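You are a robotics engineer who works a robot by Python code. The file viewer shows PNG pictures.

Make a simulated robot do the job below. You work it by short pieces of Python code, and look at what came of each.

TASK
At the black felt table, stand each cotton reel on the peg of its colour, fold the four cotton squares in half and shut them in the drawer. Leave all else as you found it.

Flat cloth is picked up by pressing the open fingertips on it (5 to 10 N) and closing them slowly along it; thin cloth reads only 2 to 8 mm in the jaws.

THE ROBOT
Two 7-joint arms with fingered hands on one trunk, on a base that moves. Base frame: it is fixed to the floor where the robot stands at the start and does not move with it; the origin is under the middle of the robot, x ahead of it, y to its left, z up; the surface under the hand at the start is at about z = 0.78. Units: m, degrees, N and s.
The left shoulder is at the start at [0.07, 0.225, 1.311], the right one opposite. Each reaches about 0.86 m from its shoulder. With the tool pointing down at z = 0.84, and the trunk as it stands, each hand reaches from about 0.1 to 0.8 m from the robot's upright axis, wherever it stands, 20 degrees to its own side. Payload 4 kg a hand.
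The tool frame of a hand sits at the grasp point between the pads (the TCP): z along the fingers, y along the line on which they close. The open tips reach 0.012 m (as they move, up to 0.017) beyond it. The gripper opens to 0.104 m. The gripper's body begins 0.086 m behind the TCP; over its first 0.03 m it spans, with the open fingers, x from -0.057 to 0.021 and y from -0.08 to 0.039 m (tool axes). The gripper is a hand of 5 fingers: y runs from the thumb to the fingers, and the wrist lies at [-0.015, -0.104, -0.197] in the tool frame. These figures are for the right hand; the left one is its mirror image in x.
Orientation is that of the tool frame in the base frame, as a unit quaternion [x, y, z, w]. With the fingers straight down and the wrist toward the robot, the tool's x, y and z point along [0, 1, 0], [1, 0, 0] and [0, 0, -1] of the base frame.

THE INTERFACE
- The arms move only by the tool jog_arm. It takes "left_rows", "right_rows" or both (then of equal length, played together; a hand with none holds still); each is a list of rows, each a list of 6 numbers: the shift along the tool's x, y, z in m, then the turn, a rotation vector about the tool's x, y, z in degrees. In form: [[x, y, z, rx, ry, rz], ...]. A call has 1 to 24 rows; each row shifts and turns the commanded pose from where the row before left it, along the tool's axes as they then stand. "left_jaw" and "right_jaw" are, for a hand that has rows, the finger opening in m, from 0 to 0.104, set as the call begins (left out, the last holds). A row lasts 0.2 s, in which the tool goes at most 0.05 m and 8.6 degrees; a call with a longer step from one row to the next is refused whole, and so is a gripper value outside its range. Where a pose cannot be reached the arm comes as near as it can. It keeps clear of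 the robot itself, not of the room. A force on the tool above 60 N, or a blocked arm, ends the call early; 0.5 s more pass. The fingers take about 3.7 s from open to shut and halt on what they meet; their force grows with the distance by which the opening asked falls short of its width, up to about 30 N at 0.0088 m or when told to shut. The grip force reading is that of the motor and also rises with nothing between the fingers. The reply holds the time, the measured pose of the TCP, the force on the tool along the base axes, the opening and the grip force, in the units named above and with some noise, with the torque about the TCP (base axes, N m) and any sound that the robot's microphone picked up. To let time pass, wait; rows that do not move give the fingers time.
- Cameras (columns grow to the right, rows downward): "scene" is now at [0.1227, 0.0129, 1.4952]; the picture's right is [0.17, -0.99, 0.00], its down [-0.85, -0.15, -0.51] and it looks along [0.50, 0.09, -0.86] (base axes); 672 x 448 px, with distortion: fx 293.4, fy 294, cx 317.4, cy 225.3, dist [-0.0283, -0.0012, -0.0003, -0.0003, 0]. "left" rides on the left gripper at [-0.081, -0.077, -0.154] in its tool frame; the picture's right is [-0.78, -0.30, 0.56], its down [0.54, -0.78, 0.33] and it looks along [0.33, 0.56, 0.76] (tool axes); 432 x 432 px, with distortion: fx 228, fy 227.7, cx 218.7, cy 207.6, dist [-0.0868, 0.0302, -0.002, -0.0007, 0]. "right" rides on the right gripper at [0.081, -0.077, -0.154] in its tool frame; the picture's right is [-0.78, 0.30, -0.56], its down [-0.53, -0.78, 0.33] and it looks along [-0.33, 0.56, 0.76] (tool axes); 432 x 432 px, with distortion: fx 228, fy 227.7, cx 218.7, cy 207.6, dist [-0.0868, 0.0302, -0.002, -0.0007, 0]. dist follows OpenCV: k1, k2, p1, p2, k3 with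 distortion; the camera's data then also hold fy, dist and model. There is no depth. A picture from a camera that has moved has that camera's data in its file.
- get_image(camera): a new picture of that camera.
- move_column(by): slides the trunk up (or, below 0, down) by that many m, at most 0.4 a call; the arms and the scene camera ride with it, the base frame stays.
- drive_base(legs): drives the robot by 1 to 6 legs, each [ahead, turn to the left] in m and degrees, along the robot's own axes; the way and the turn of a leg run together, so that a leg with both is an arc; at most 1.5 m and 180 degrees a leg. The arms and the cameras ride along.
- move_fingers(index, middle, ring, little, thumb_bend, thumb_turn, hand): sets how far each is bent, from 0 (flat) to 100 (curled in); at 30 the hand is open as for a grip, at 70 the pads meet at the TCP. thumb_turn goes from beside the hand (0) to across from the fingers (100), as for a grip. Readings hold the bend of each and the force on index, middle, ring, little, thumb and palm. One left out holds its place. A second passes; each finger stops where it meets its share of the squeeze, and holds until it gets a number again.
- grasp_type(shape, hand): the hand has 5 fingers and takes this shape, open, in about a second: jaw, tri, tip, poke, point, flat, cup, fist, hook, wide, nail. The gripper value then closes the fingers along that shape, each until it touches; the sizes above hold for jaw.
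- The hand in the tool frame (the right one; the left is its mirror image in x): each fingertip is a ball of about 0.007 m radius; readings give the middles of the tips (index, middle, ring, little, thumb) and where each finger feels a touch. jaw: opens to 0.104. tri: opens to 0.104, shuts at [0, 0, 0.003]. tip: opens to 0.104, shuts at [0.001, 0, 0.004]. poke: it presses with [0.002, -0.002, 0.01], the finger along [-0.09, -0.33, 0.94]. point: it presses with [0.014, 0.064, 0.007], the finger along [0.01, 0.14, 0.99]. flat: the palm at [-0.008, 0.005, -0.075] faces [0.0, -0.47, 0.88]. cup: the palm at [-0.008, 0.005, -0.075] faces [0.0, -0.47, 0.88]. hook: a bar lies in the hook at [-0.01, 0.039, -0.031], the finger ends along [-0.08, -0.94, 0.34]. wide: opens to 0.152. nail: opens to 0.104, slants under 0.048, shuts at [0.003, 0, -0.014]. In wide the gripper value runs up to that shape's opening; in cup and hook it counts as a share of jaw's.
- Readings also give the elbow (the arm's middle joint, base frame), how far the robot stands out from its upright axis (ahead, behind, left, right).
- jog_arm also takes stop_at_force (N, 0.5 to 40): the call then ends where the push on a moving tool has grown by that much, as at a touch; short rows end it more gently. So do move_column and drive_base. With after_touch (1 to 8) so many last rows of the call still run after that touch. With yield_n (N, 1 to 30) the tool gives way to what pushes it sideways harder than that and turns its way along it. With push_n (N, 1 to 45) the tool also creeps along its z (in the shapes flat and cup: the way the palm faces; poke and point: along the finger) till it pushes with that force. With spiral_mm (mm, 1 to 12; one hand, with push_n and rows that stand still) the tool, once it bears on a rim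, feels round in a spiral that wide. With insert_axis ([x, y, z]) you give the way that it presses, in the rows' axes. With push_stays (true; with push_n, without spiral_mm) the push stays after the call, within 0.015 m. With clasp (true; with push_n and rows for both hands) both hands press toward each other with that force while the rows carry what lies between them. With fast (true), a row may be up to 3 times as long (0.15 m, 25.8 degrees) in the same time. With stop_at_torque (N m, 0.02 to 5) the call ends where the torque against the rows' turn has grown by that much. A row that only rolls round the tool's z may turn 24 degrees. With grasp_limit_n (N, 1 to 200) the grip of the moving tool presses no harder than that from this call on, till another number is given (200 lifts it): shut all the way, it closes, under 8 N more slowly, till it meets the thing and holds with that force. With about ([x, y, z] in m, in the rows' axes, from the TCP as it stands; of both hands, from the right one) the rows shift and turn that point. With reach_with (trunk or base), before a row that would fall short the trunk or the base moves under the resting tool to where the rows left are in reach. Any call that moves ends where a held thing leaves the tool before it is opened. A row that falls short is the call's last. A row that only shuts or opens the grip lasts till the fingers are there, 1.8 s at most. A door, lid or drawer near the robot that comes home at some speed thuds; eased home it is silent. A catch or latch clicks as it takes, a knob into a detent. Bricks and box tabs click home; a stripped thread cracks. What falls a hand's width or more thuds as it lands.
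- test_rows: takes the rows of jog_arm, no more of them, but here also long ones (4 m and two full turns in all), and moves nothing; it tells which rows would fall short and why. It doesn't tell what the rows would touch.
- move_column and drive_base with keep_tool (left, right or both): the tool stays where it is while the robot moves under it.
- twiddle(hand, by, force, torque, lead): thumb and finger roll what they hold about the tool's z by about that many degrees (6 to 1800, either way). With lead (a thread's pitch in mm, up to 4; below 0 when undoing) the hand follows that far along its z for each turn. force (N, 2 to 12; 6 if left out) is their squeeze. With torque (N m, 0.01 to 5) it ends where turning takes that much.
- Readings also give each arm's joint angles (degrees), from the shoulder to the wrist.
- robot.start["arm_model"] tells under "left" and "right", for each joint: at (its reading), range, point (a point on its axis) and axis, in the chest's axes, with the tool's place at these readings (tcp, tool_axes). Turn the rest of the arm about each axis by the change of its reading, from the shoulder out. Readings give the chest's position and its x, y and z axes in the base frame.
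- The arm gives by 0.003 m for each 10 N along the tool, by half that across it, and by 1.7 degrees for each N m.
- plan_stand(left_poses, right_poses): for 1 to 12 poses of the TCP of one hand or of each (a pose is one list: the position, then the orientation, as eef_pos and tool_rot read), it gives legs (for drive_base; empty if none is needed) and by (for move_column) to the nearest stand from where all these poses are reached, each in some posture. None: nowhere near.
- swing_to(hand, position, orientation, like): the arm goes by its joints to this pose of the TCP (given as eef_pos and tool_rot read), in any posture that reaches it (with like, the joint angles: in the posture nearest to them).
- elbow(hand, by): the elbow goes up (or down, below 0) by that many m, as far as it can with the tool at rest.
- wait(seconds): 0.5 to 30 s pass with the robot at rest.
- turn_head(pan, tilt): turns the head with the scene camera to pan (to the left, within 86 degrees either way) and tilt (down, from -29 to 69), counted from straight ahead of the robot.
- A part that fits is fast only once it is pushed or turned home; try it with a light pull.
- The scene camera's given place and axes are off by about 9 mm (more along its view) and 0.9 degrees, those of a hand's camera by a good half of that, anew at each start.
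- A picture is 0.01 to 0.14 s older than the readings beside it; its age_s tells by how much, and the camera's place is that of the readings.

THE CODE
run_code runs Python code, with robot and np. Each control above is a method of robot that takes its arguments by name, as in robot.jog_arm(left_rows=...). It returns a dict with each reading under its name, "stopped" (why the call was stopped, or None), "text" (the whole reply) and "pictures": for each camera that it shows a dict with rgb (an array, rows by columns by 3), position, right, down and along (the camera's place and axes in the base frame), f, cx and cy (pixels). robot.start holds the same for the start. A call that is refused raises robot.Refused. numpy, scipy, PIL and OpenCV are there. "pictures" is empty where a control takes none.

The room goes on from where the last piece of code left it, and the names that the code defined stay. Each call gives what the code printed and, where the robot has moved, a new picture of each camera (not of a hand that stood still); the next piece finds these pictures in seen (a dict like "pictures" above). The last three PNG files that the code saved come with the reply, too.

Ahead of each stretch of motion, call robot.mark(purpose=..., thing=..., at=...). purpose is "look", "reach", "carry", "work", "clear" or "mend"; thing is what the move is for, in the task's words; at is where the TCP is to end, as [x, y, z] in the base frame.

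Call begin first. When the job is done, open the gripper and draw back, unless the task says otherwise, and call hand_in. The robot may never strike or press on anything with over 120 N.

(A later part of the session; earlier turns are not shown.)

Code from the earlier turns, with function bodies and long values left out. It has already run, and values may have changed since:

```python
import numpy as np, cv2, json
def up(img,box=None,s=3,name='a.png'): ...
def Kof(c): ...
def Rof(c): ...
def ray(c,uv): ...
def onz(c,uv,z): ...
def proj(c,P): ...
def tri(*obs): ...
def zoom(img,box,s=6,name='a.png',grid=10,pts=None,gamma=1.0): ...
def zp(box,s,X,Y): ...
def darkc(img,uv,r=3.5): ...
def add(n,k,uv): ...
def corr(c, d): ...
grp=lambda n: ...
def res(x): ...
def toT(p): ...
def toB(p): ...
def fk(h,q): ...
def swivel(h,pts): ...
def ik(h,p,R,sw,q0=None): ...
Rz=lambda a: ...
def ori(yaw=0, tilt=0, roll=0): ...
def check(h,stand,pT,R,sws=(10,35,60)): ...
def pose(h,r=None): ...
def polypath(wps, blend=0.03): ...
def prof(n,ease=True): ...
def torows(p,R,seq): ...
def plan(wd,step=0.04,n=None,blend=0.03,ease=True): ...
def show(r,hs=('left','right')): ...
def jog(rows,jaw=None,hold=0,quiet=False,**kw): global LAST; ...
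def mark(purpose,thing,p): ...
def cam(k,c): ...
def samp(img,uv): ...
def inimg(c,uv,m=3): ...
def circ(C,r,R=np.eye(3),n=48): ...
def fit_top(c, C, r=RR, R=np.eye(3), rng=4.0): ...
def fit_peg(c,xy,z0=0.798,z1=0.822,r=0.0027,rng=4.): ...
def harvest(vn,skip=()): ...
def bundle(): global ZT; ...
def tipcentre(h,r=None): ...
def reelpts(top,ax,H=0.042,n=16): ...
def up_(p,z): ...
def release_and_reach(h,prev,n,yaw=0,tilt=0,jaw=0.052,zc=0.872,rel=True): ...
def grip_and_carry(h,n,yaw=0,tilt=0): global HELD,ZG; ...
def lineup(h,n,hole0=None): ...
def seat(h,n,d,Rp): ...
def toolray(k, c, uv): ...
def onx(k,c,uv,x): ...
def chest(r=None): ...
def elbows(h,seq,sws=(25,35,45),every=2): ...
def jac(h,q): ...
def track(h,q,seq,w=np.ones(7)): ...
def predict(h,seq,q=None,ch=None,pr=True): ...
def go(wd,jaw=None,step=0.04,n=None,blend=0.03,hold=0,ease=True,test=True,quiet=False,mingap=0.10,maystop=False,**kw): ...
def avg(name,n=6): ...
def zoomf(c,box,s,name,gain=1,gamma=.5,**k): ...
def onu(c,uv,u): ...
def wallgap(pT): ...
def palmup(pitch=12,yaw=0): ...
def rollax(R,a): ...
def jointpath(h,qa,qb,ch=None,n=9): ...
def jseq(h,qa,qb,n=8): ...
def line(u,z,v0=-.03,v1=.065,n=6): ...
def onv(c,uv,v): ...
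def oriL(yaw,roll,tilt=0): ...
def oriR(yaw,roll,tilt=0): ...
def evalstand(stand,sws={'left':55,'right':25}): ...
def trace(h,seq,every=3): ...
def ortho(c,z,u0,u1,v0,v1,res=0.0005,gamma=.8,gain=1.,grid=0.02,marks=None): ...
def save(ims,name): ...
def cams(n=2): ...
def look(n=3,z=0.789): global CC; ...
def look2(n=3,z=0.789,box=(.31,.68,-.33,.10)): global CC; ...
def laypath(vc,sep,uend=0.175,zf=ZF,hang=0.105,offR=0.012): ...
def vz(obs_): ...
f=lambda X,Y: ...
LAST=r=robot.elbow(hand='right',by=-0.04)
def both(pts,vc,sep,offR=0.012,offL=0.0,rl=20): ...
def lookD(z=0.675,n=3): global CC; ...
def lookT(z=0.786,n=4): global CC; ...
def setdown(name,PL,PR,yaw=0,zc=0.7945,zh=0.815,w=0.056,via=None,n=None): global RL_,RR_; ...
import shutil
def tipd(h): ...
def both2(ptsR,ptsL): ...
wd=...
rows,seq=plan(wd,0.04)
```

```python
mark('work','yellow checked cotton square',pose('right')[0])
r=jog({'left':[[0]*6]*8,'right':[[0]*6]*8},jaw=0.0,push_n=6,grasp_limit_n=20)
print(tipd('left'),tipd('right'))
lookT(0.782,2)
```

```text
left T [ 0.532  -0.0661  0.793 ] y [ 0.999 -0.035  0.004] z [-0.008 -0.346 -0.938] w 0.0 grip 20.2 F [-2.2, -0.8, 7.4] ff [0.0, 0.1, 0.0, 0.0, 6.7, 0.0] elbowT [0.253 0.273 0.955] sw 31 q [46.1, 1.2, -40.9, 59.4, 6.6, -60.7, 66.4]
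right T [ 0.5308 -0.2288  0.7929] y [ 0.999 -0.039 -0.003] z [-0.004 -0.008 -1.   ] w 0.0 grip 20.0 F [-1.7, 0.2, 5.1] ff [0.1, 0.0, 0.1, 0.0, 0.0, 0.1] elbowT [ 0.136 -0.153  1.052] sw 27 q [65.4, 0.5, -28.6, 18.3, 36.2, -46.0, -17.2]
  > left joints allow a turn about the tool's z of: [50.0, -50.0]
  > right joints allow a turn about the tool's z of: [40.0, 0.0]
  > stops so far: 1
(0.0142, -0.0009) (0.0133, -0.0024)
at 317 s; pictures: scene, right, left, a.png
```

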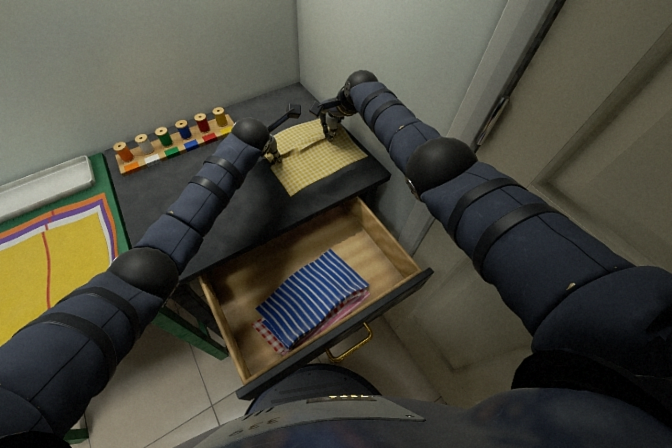

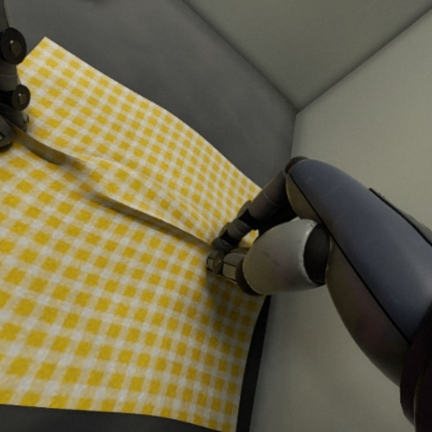

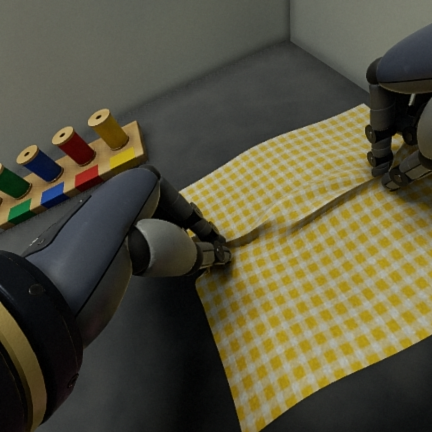

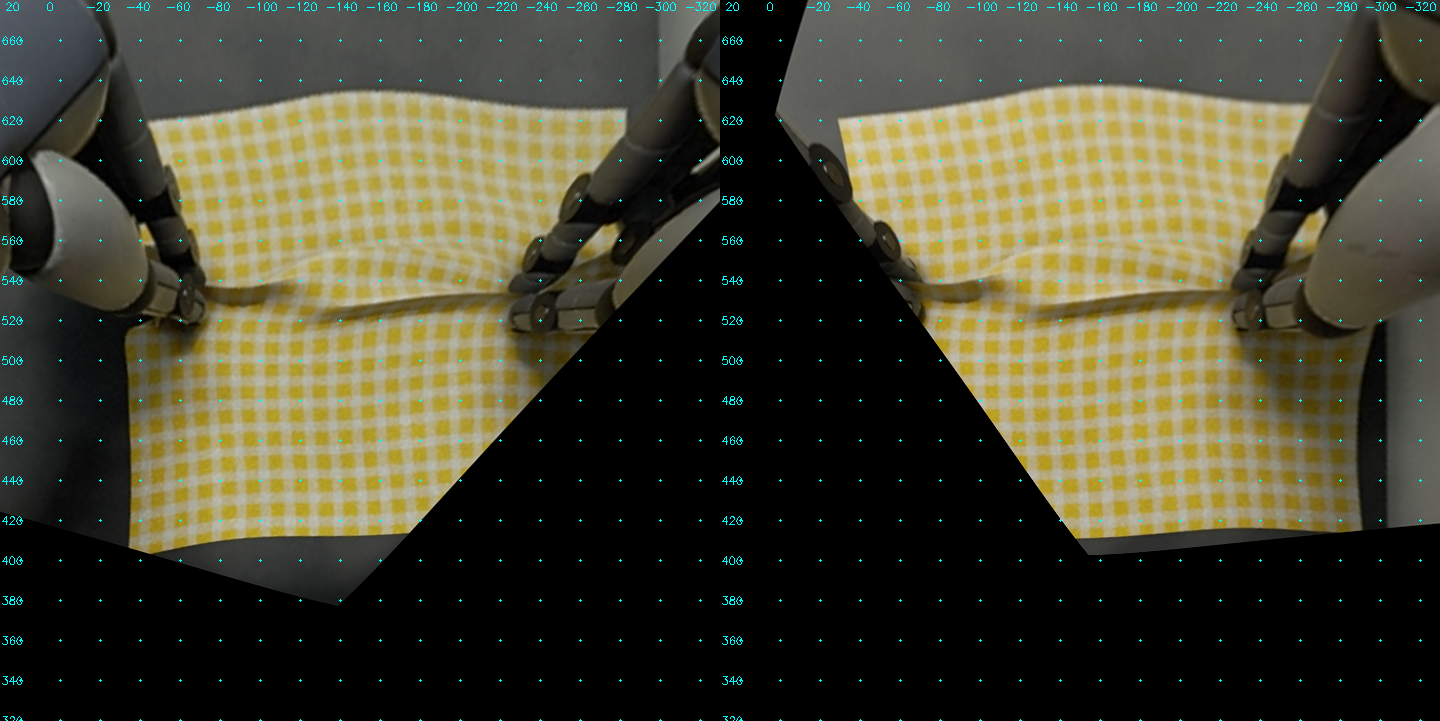

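```python
mark('carry','yellow checked cotton square',toB([0.525,-0.227,0.86]))
r=go({'left':[(toB([0.532,-0.066,0.812]),RL_),(toB([0.527,-0.060,0.858]),oriL(-1.5,20,1))],'right':[(toB([0.531,-0.229,0.812]),RR_),(toB([0.527,-0.227,0.858]),oriR(-1.5,0,1))]},step=0.011,blend=0.01)
print(tipd('left'),tipd('right'))
CC=cams(3); S,L,R=CC['S'],CC['L'],CC['R']
save([cv2.resize(CC[k]['rgb'],None,fx=1.7,fy=1.7,interpolation=cv2.INTER_CUBIC) for k in 'LR'],'a.png')
zoomf(CC['S'],(240,90,390,220),7,'b.png',gamma=.8,grid=0)
```

```text
pred right elbow gap 0.119 at [ 0.115 -0.178  1.035] wrist gap 0.065 low [ 0.115 -0.178  1.035] end sw 29 margin j4 18 q [ 62.   6. -29.  39.  34. -59. -10.]
left T [ 0.5292 -0.0588  0.8518] y [ 1.    -0.019  0.014] z [ 0.007 -0.34  -0.94 ] w 0.0 grip 8.7 F [-1.2, -2.0, -2.3] ff [0.0, 0.1, 0.1, 0.0, 0.0, 0.0] elbowT [0.261 0.28  0.962] sw 31 q [47.4, 2.9, -39.1, 69.4, 7.2, -71.1, 65.6]
right T [ 0.5278 -0.2267  0.8552] y [ 1.    -0.022  0.018] z [ 0.018 -0.    -1.   ] w 0.0 grip 19.8 F [-0.9, 1.3, -0.5] ff [0.1, 0.0, 0.0, 0.1, 0.0, 0.1] elbowT [ 0.115 -0.177  1.033] sw 28 q [61.7, 5.9, -28.8, 39.7, 34.1, -59.0, -9.8]
  > left joints allow a turn about the tool's z of: [100.0, -60.0]
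  > right joints allow a turn about the tool's z of: [60.0, -20.0]
  > stops so far: 1
(0.0134, -0.0019) (0.0133, -0.0024)
at 319 s; pictures: scene, right, left, a.png, b.png
```

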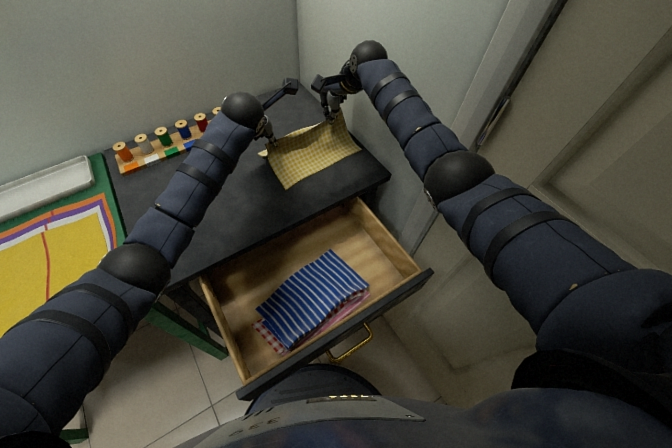

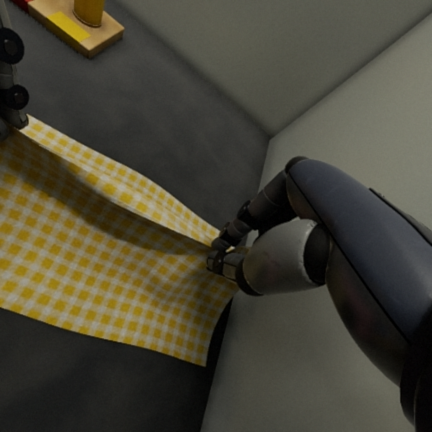

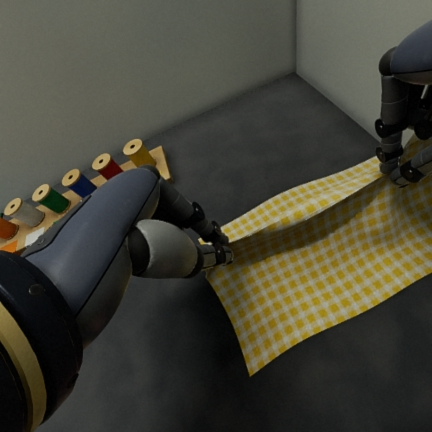

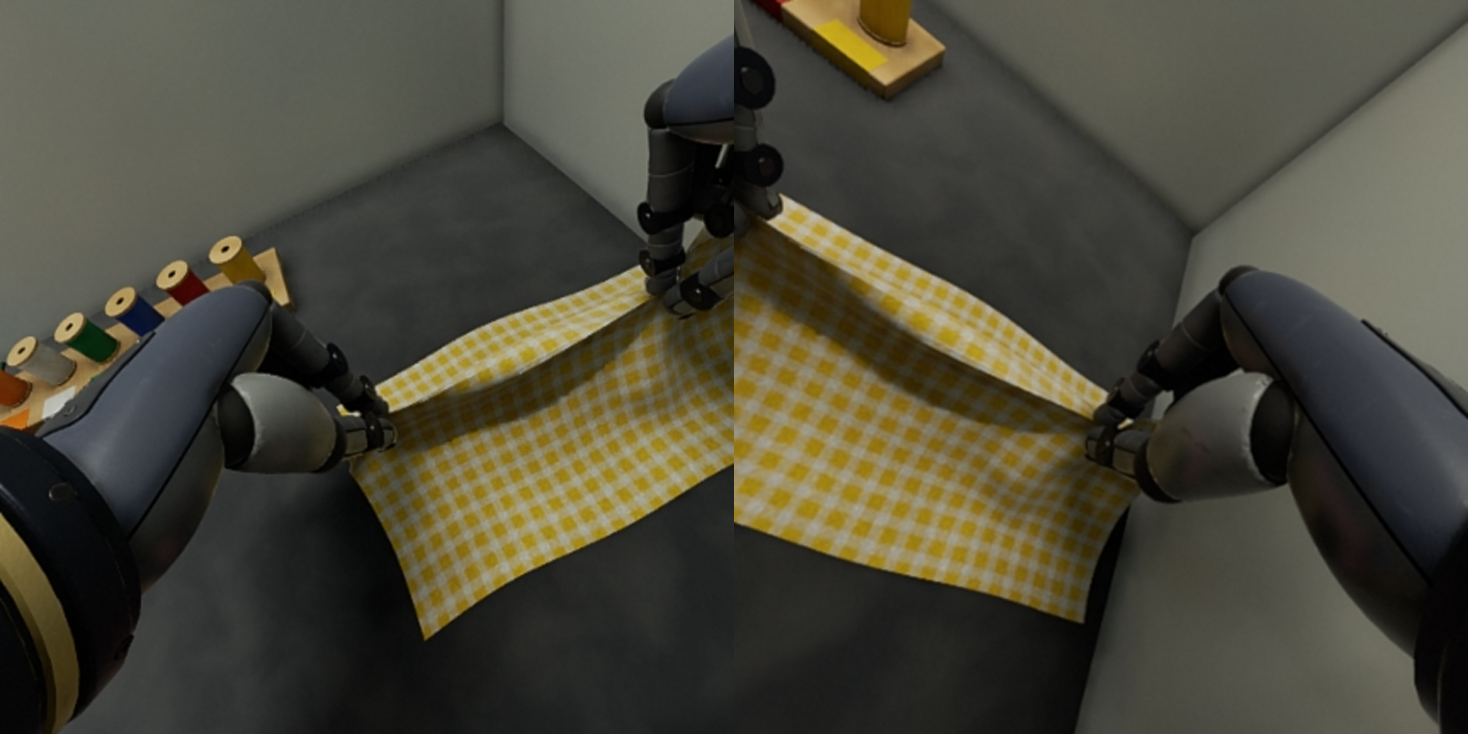

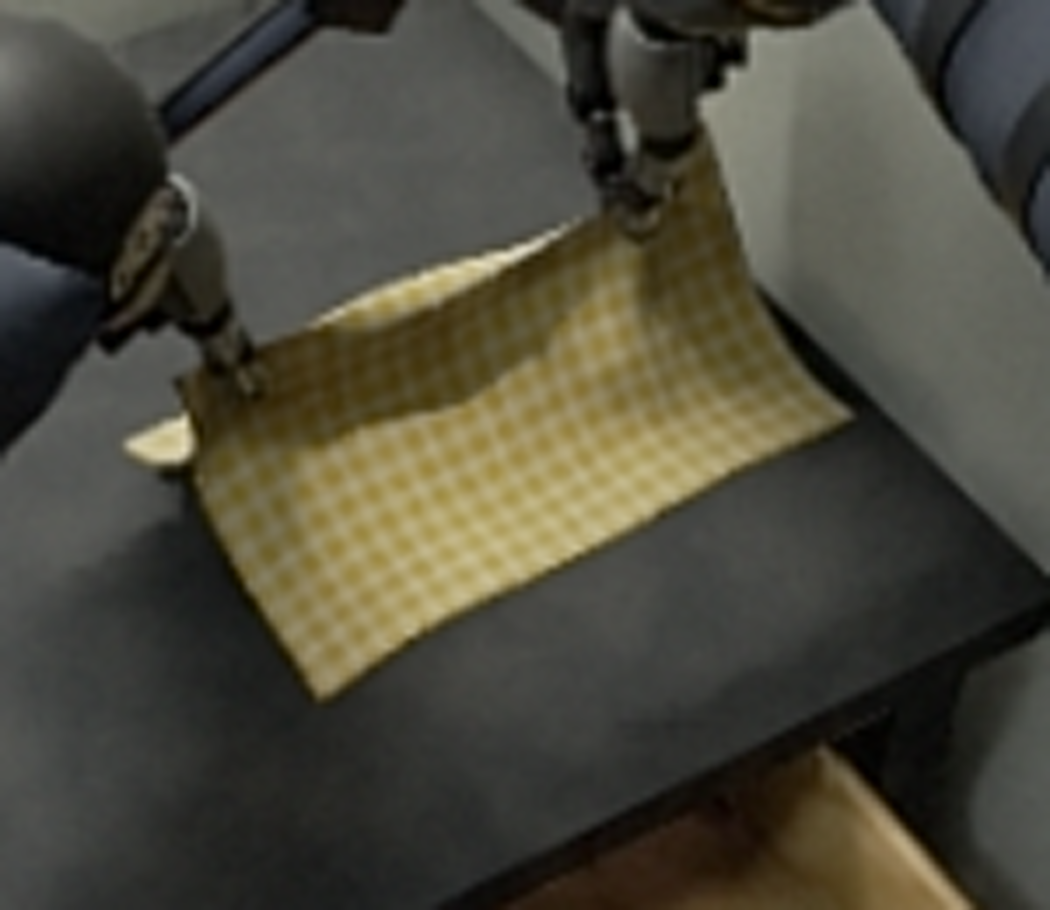

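```python
mark('carry','yellow checked cotton square',toB([0.45,-0.195,0.942]))
r=go({'left':[(toB([0.515,-0.058,0.915]),oriL(-1,20,3)),(toB([0.448,-0.026,0.942]),oriL(0,20,6))],'right':[(toB([0.515,-0.223,0.916]),oriR(-1,0,3)),(toB([0.450,-0.191,0.942]),oriR(0,0,6))]},step=0.02,mingap=0.095)
print(tipd('left'),tipd('right'))
CC=cams(4); S,L,R=CC['S'],CC['L'],CC['R']
save([cv2.resize((255*np.clip(CC[k]['f32']*1.2/255,0,1)**.8).astype(np.uint8),None,fx=1.7,fy=1.7,interpolation=cv2.INTER_CUBIC) for k in 'LR'],'a.png')
zoomf(CC['S'],(240,85,390,215),7,'b.png',gamma=.7,grid=10)
```

```text
pred right elbow gap 0.096 at [ 0.052 -0.216  0.98 ] wrist gap 0.066 low [ 0.052 -0.216  0.98 ] end sw 31 margin j2 29 q [ 50.  16. -27.  83.  33. -78.   4.]
left T [ 0.4482 -0.0252  0.9417] y [ 0.995 -0.008  0.101] z [ 0.093 -0.341 -0.935] w 0.0 grip 9.0 F [1.4, -0.8, -0.2] ff [0.1, 0.0, 0.0, 0.0, 0.0, 0.0] elbowT [0.273 0.324 0.959] sw 38 q [46.7, 10.9, -45.8, 100.1, 7.3, -92.5, 74.8]
right T [ 0.4494 -0.1919  0.9418] y [0.995 0.001 0.102] z [ 0.102  0.001 -0.995] w 0.0 grip 20.0 F [0.0, 0.9, 0.1] ff [0.0, 0.0, 0.1, 0.0, 0.0, 0.0] elbowT [ 0.052 -0.216  0.98 ] sw 30 q [49.6, 16.4, -26.5, 83.1, 33.3, -78.6, 3.7]
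  > left joints allow a turn about the tool's z of: [230.0, -40.0]
  > right joints allow a turn about the tool's z of: [130.0, -80.0]
  > stops so far: 1
(0.0134, -0.0019) (0.0133, -0.0024)
at 322 s; pictures: scene, right, left, a.png, b.png
```

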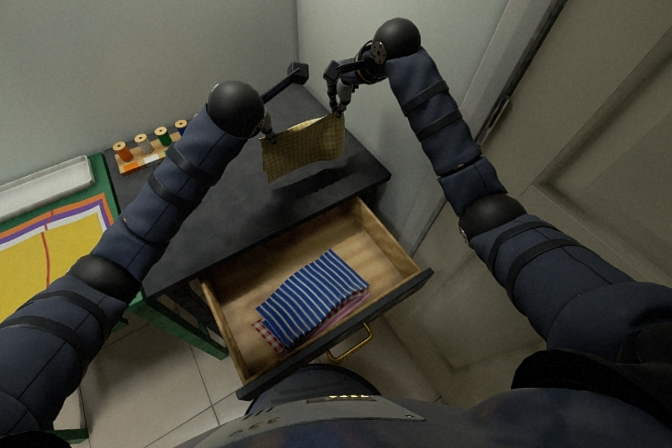

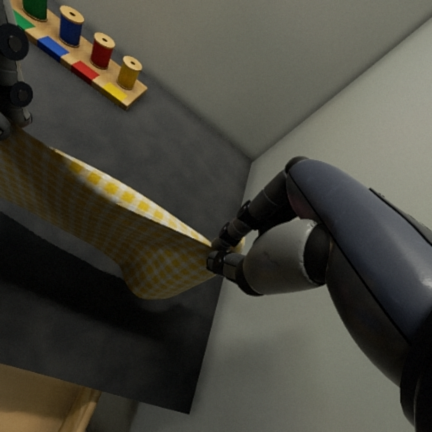

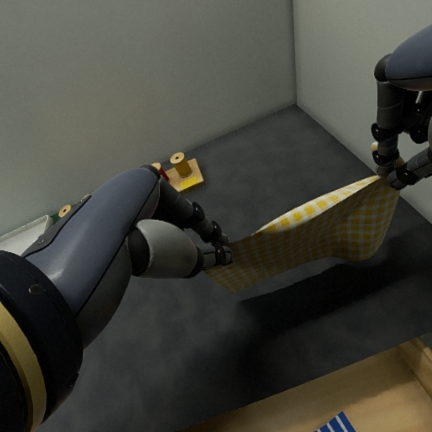

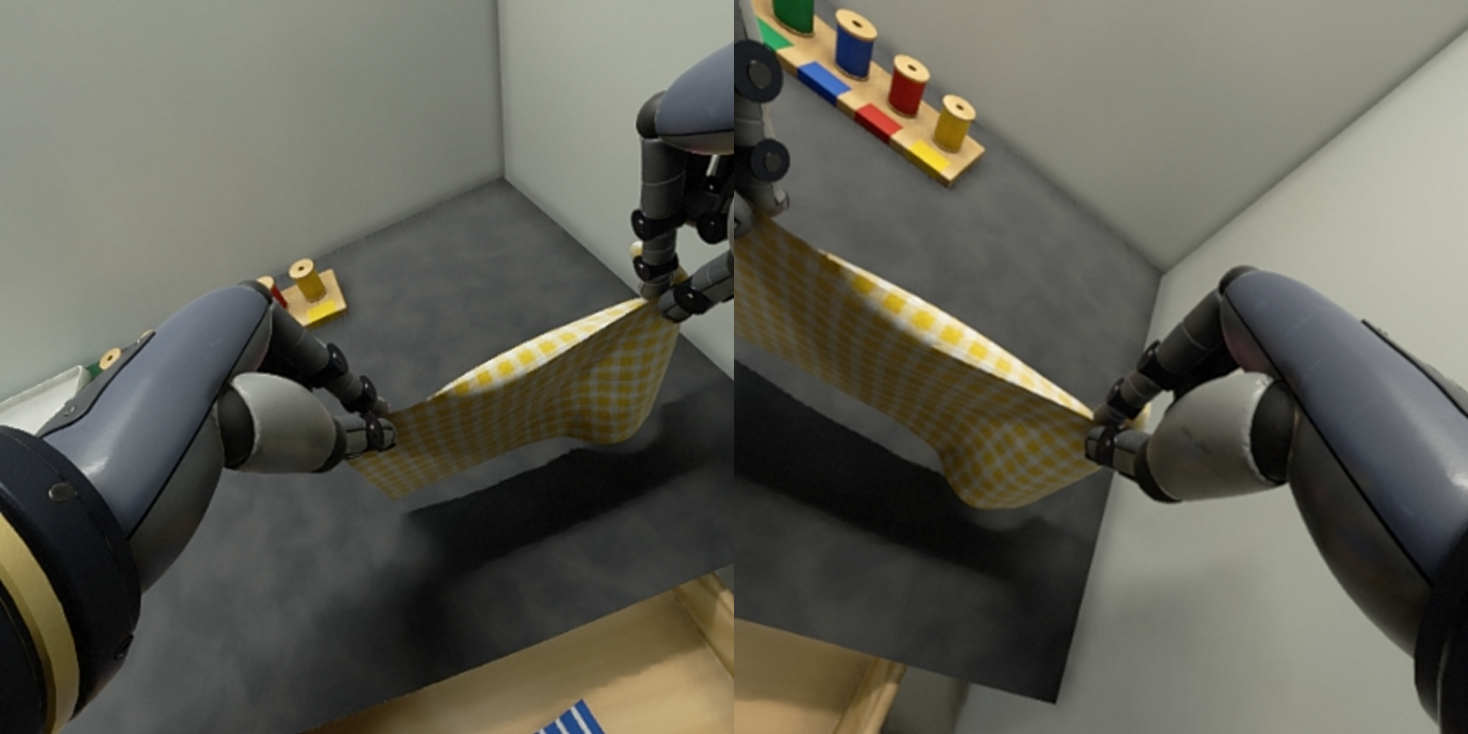

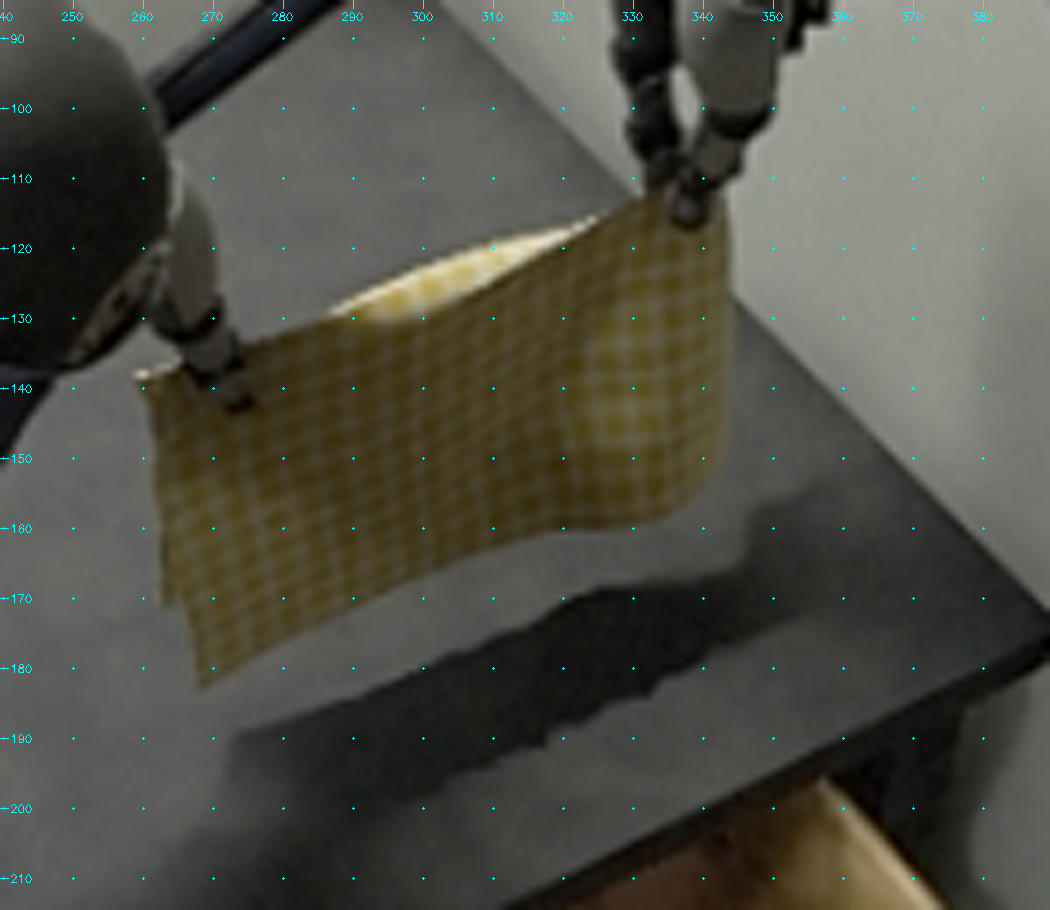

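```python
a=zoomf(L,(320,125,432,275),6,'a.png',gamma=.6,gain=1.5,grid=10); b=zoomf(R,(110,200,260,310),6,'b.png',gamma=.6,gain=1.5,grid=10)
for n,o in [('near BL',((S,(268,183)),(L,(230.5,294)))),('top R',((R,(243.5,241)),(L,(374.7,144)))),('bulge',((S,(333,159.5)),(L,(362,260.5)),(R,(143,298))))]:
    P,e=tri(*o); print(n,toT(P),e)
print([np.round(toT(onz(S,(263,171),z)),3) for z in (0.82,0.83,0.84,0.85)])
```

```text
near BL [ 0.449  -0.0019  0.8105] [0.0001, 0.0001]
top R [ 0.5451 -0.2768  0.8551] [0.0049, 0.0049]
bulge [ 0.4202 -0.175   0.823 ] [0.0028, 0.0056, 0.0069]
[array([ 0.482, -0.006,  0.82 ]), array([ 0.473, -0.003,  0.83 ]), array([ 0.464, -0.001,  0.84 ]), array([0.454, 0.002, 0.85 ])]
at 322 s; pictures: a.png, b.png
```

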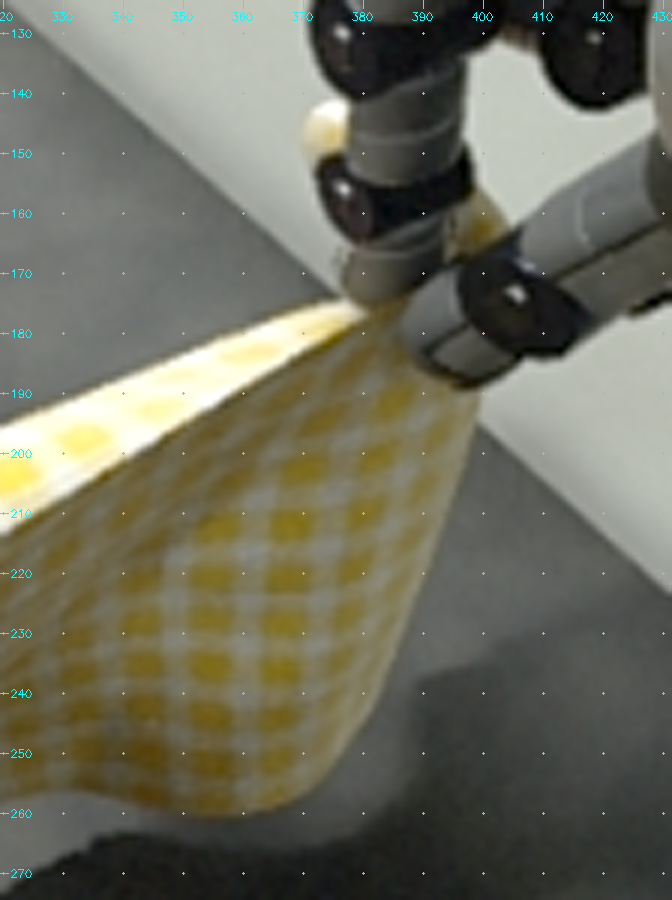

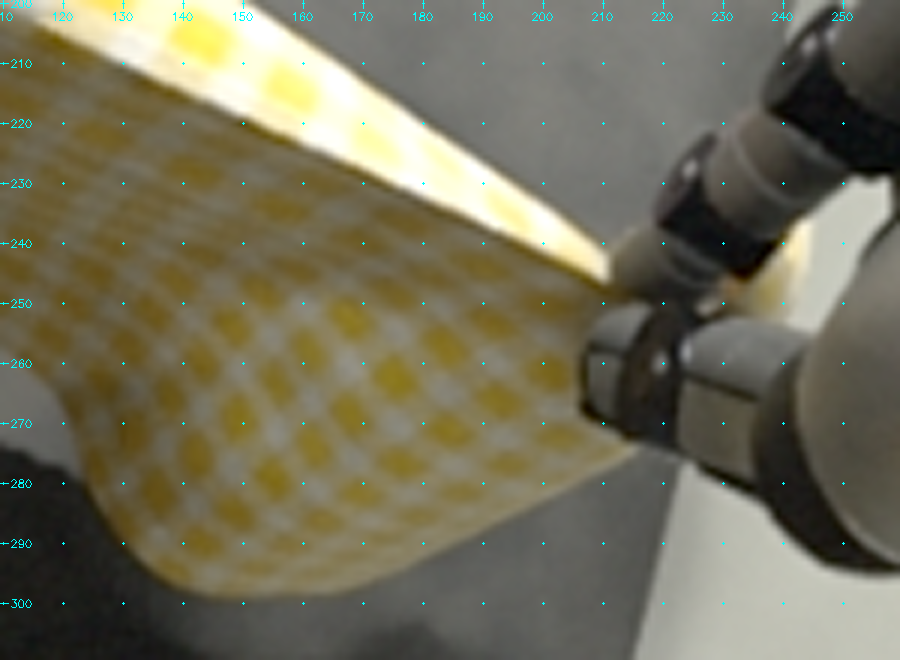

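```python
pc=pose('right')[0]
for n,c,uv in [('L top',L,(373,143)),('L side',L,(403,162)),('R top',R,(243,238)),('R side',R,(241,251))]:
    o,d=ray(c,uv); t0=(pc-o)@d; h=np.linalg.norm(o+t0*d-pc); print(n,'miss %.3f'%h,[np.round(toT(o+(t0+s)*d),3) for s in (0,0.02,0.04,0.06)])
print(toT(L['position']),toT(R['position']),toT(S['position']))
```

```text
L top miss 0.028 [array([ 0.472, -0.188,  0.957]), array([ 0.482, -0.2  ,  0.944]), array([ 0.493, -0.211,  0.931]), array([ 0.503, -0.222,  0.919])]
L side miss 0.010 [array([ 0.447, -0.2  ,  0.948]), array([ 0.455, -0.212,  0.934]), array([ 0.463, -0.225,  0.921]), array([ 0.472, -0.237,  0.907])]
R top miss 0.021 [array([ 0.46 , -0.202,  0.957]), array([ 0.471, -0.211,  0.944]), array([ 0.482, -0.221,  0.93 ]), array([ 0.493, -0.23 ,  0.916])]
R side miss 0.018 [array([ 0.451, -0.206,  0.953]), array([ 0.462, -0.215,  0.939]), array([ 0.472, -0.225,  0.925]), array([ 0.482, -0.235,  0.91 ])]
[ 0.3447 -0.0482  1.1147] [ 0.3566 -0.1126  1.0855] [-0.0187  0.1403  1.3592]
at 322 s; pictures: none, as the robot has not moved
```

```python
vc,sep=0.043,0.167
def both3(pts,yr=-12):
    return {'left':[(toB([u+0.001,vc+sep/2,z+0.002]),oriL(0,20,t)) for u,z,t in pts],'right':[(toB([u+0.002,vc-sep/2,z]),oriR(yr,0,t)) for u,z,t in pts]}
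mark('carry','yellow checked cotton square',toB([0.165,vc-sep/2,0.706]))
wd=both3([(0.33,0.935,8),(0.285,0.89,12),(0.288,0.812,13)])
r=go(wd,step=0.028,blend=0.03,mingap=0.093)
print(tipd('left'),tipd('right'))
lookD(0.67)
zoomf(CC['S'],(190,170,450,400),4,'b.png',gamma=.7,grid=0)
```

```text
pred right elbow gap 0.097 at [ 0.049 -0.215  0.976] wrist gap 0.105 low [-0.108 -0.171  0.873] end sw 30 margin j6 17 q [ 14.  21. -45. 121.  -6. -76.  41.]
left T [0.2885 0.1258 0.8137] y [0.974 0.001 0.227] z [ 0.214 -0.339 -0.916] w 0.0 grip 9.2 F [-0.6, 0.8, 0.5] ff [0.0, 0.1, 0.0, 0.0, 0.1, 0.0] elbowT [0.16  0.511 0.903] sw 41 q [12.6, 35.3, -61.1, 132.8, -22.3, -87.2, 93.4]
right T [ 0.2906 -0.0393  0.8123] y [ 0.952 -0.209  0.224] z [ 0.218 -0.049 -0.975] w 0.0 grip 19.9 F [0.1, -0.3, 1.4] ff [0.1, 0.0, 0.0, 0.0, 0.0, 0.1] elbowT [-0.106 -0.171  0.874] sw 30 q [14.3, 20.9, -45.3, 120.7, -6.5, -76.0, 41.5]
  > left joints allow a turn about the tool's z of: [120.0, -60.0]
  > right joints allow a turn about the tool's z of: [60.0, -260.0]
  > stops so far: 1
(0.0119, -0.0021) (0.0133, -0.0024)
at 326 s; pictures: scene, right, left, a.png, b.png
```

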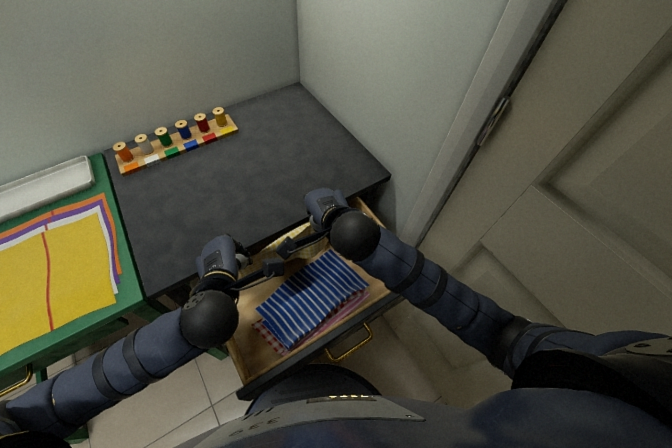

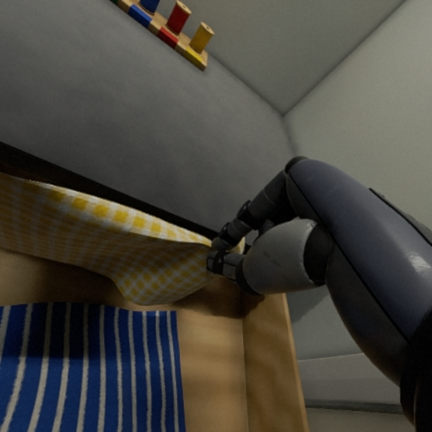

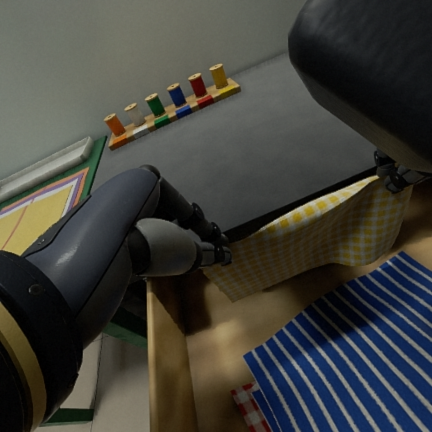

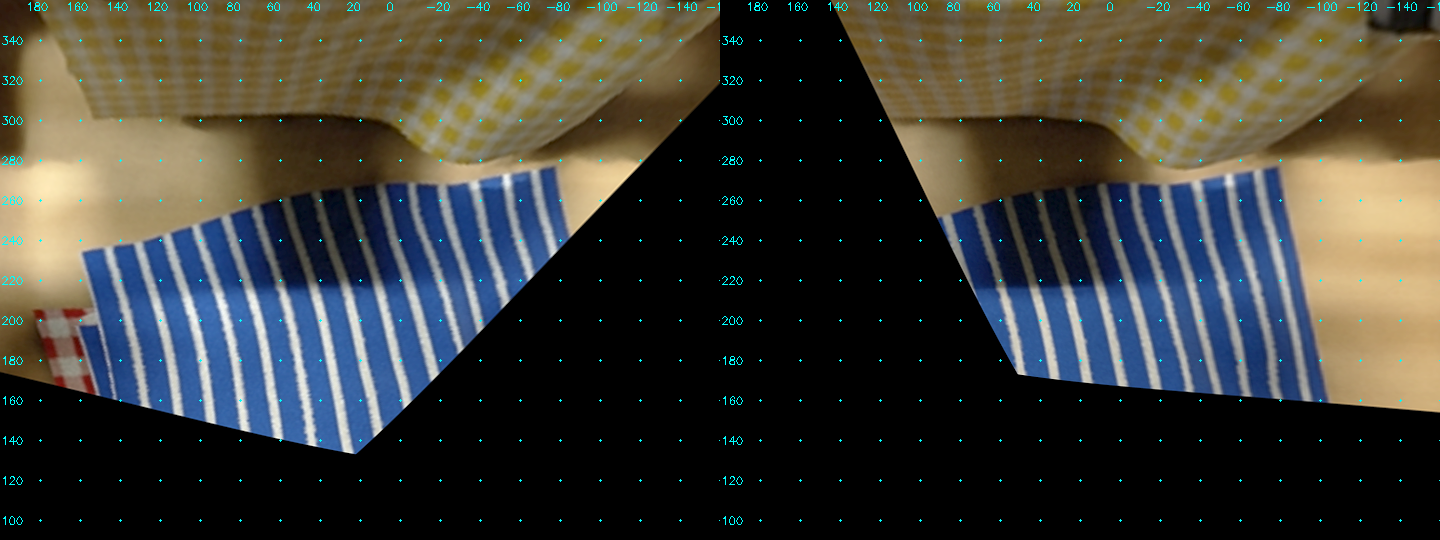

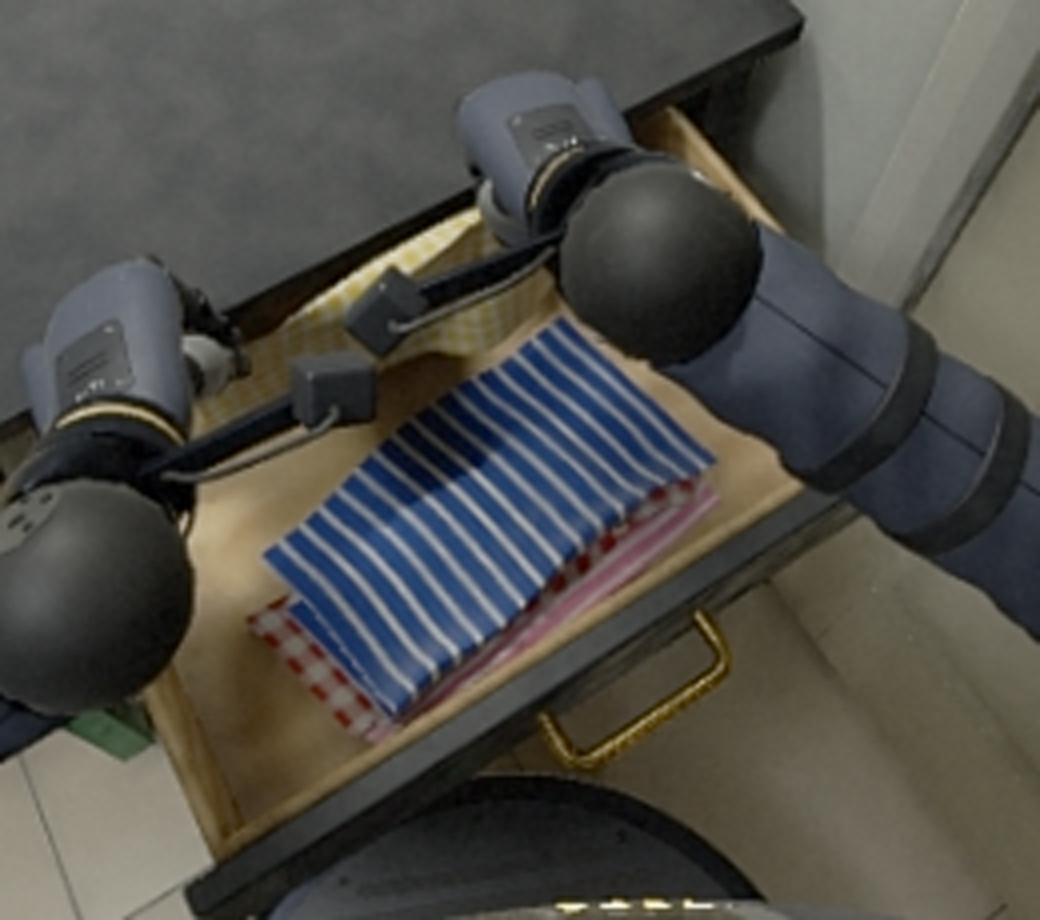

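```python
wd=both3([(0.294,0.795,13),(0.276,0.785,12),(0.258,0.768,10),(0.228,0.751,8),(0.195,0.729,6),(0.175,0.713,4),(0.163,0.705,3)],yr=-9)
r=go(wd,step=0.014,blend=0.008)
print(tipd('left'),tipd('right'))
lookD(0.675)
zoomf(CC['S'],(190,170,450,400),4,'b.png',gamma=.7,grid=0)
save([cv2.resize((255*np.clip(CC[k]['f32']*1.2/255,0,1)**.8).astype(np.uint8),None,fx=1.7,fy=1.7,interpolation=cv2.INTER_CUBIC) for k in 'LR'],'c.png')
```

```text
pred right elbow gap 0.117 at [-0.219 -0.195  0.89 ] wrist gap 0.256 low [-0.107 -0.172  0.874] end sw 35 margin j4 21 q [ -3.  34. -47. 123.  -8. -65.  46.]
left T [0.1644 0.1264 0.7074] y [0.998 0.003 0.058] z [ 0.056 -0.339 -0.939] w 0.0 grip 8.9 F [0.9, -1.1, 0.0] ff [0.0, 0.0, 0.0, 0.0, 0.0, 0.1] elbowT [0.087 0.516 0.88 ] sw 17 q [-1.0, 30.8, -71.4, 123.6, -34.4, -82.3, 105.3]
right T [ 0.1658 -0.0408  0.705 ] y [ 0.986 -0.155  0.059] z [ 0.059 -0.009 -0.998] w 0.0 grip 20.0 F [-0.6, -0.2, 2.0] ff [0.1, 0.0, 0.0, 0.0, 0.0, 0.0] elbowT [-0.219 -0.195  0.891] sw 35 q [-3.4, 33.7, -47.0, 122.9, -8.1, -64.3, 46.0]
  > left joints allow a turn about the tool's z of: [350.0, -80.0]
  > right joints allow a turn about the tool's z of: [80.0, -290.0]
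  > stops so far: 1
(0.0136, -0.0011) (0.0133, -0.0024)
at 329 s; pictures: scene, right, left, a.png, b.png, c.png
```

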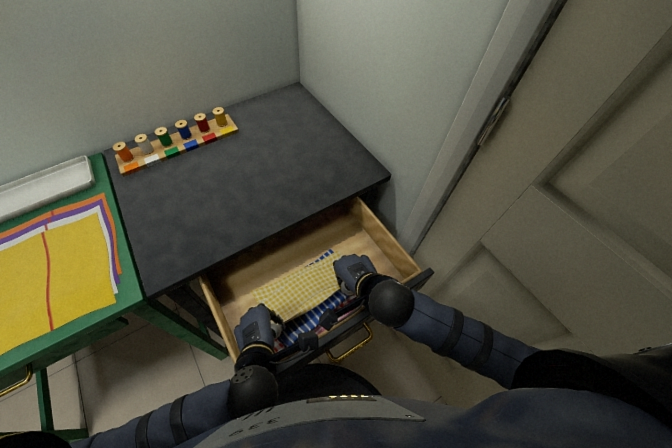

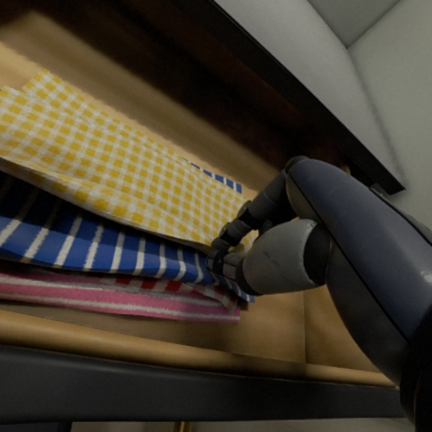

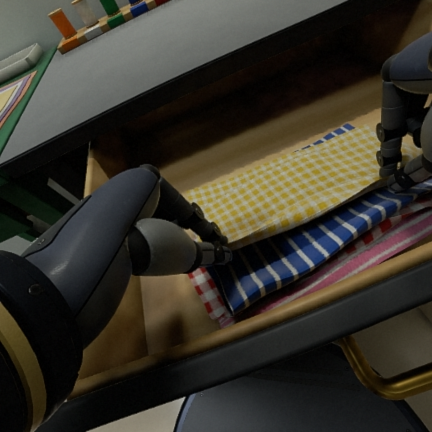

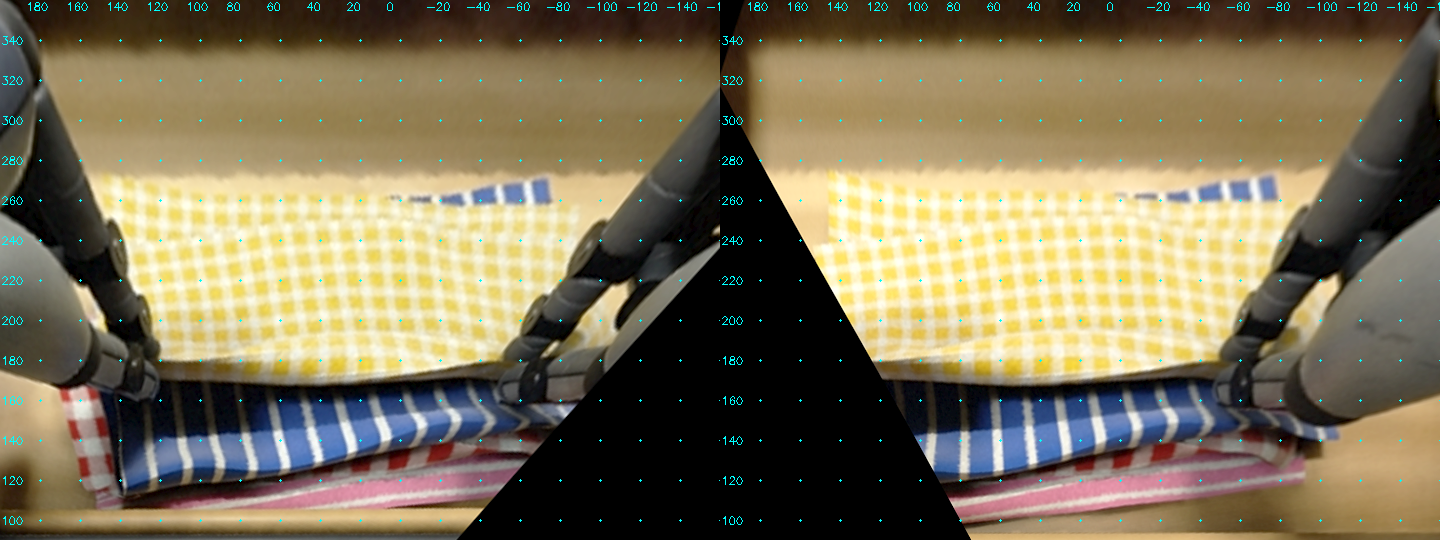

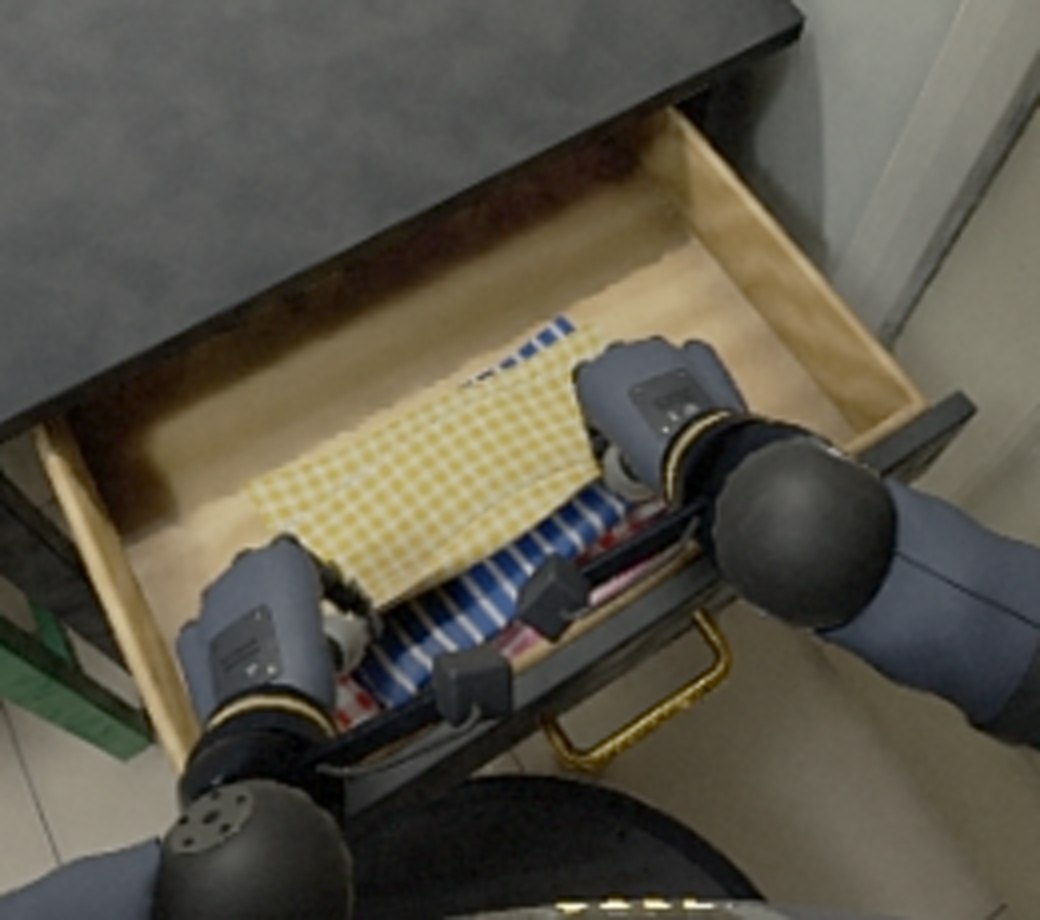

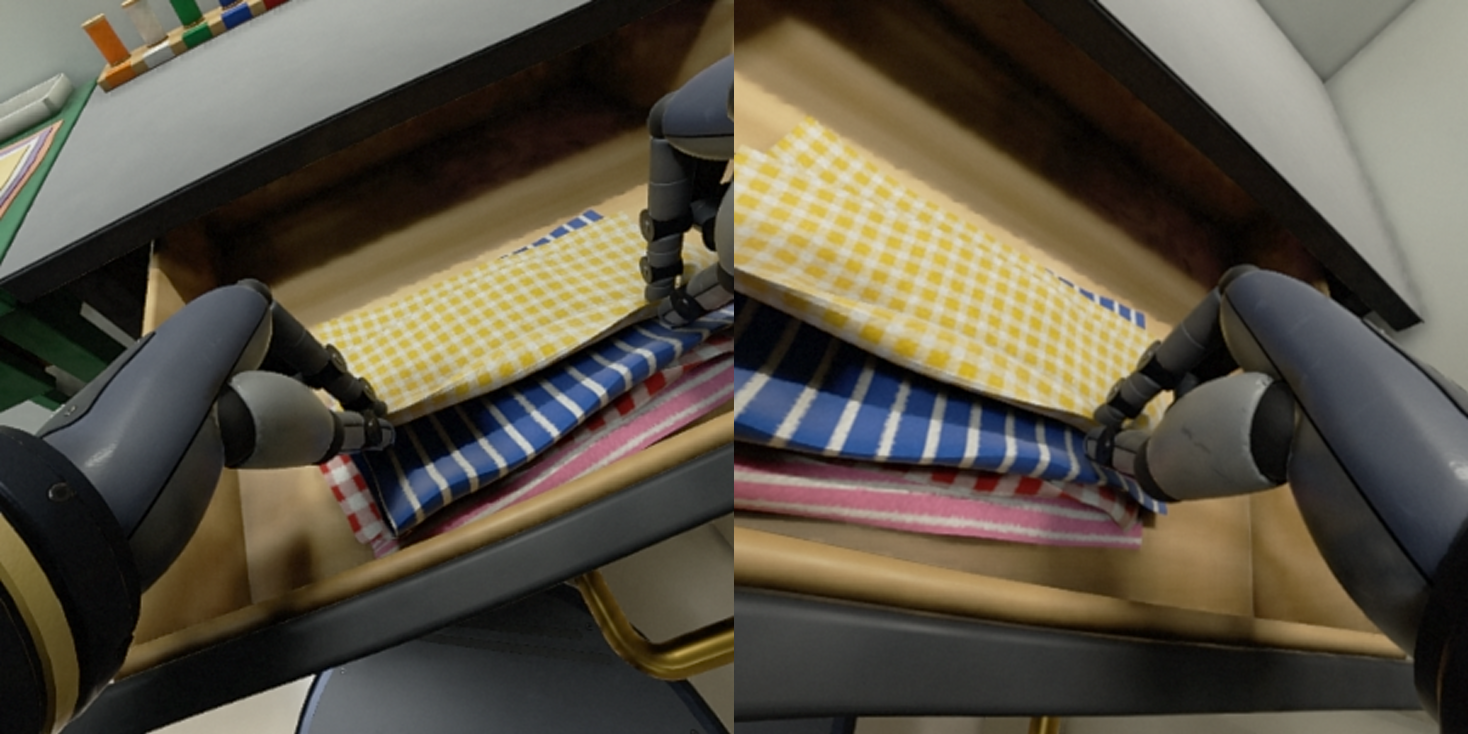

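```python
mark('clear','yellow checked cotton square',toB([0.185,vc-sep/2,0.79]))
r=jog({'left':[[0]*6],'right':[[0]*6]},jaw=0.024,quiet=True)
wd={'left':[(toB([0.164,0.127,0.73]),oriL(0,20,4)),(toB([0.178,0.135,0.79]),oriL(0,20,6))],'right':[(toB([0.165,-0.0405,0.728]),oriR(-8,0,4)),(toB([0.18,-0.042,0.79]),oriR(-4,0,6))]}
r=go(wd,step=0.016,blend=0.012)
lookD(0.675,5); S,L,R=CC['S'],CC['L'],CC['R']
a=zoomf(L,(175,150,432,360),4,'b.png',gamma=1,gain=1.15,grid=10)
b=zoomf(R,(0,115,250,355),4,'c.png',gamma=1,gain=1.15,grid=10)
save([ortho(CC[k],0.675,.09,.33,-.16,.20,gain=1.1,gamma=1.1) for k in 'LR'],'a.png')
```

```text
pred right elbow gap 0.093 at [-0.194 -0.219  0.9  ] wrist gap 0.262 low [-0.219 -0.196  0.891] end sw 39 margin j4 10 q [  3.  36. -45. 134.   1. -74.  40.]
Traceback (most recent call last):
  File "code134", line 4, in <module>
    r=go(wd,step=0.016,blend=0.012)
  File "code28", line 15, in go
    if g<mingap or gw<0.06: raise RuntimeError('too near the wall %.3f %.3f'%(g,gw))
                            ^^^^^^^^^^^^^^^^^^^^^^^^^^^^^^^^^^^^^^^^^^^^^^^^^^^^^^^^
RuntimeError: too near the wall 0.093 0.262
at 330 s; pictures: scene, right, left
```

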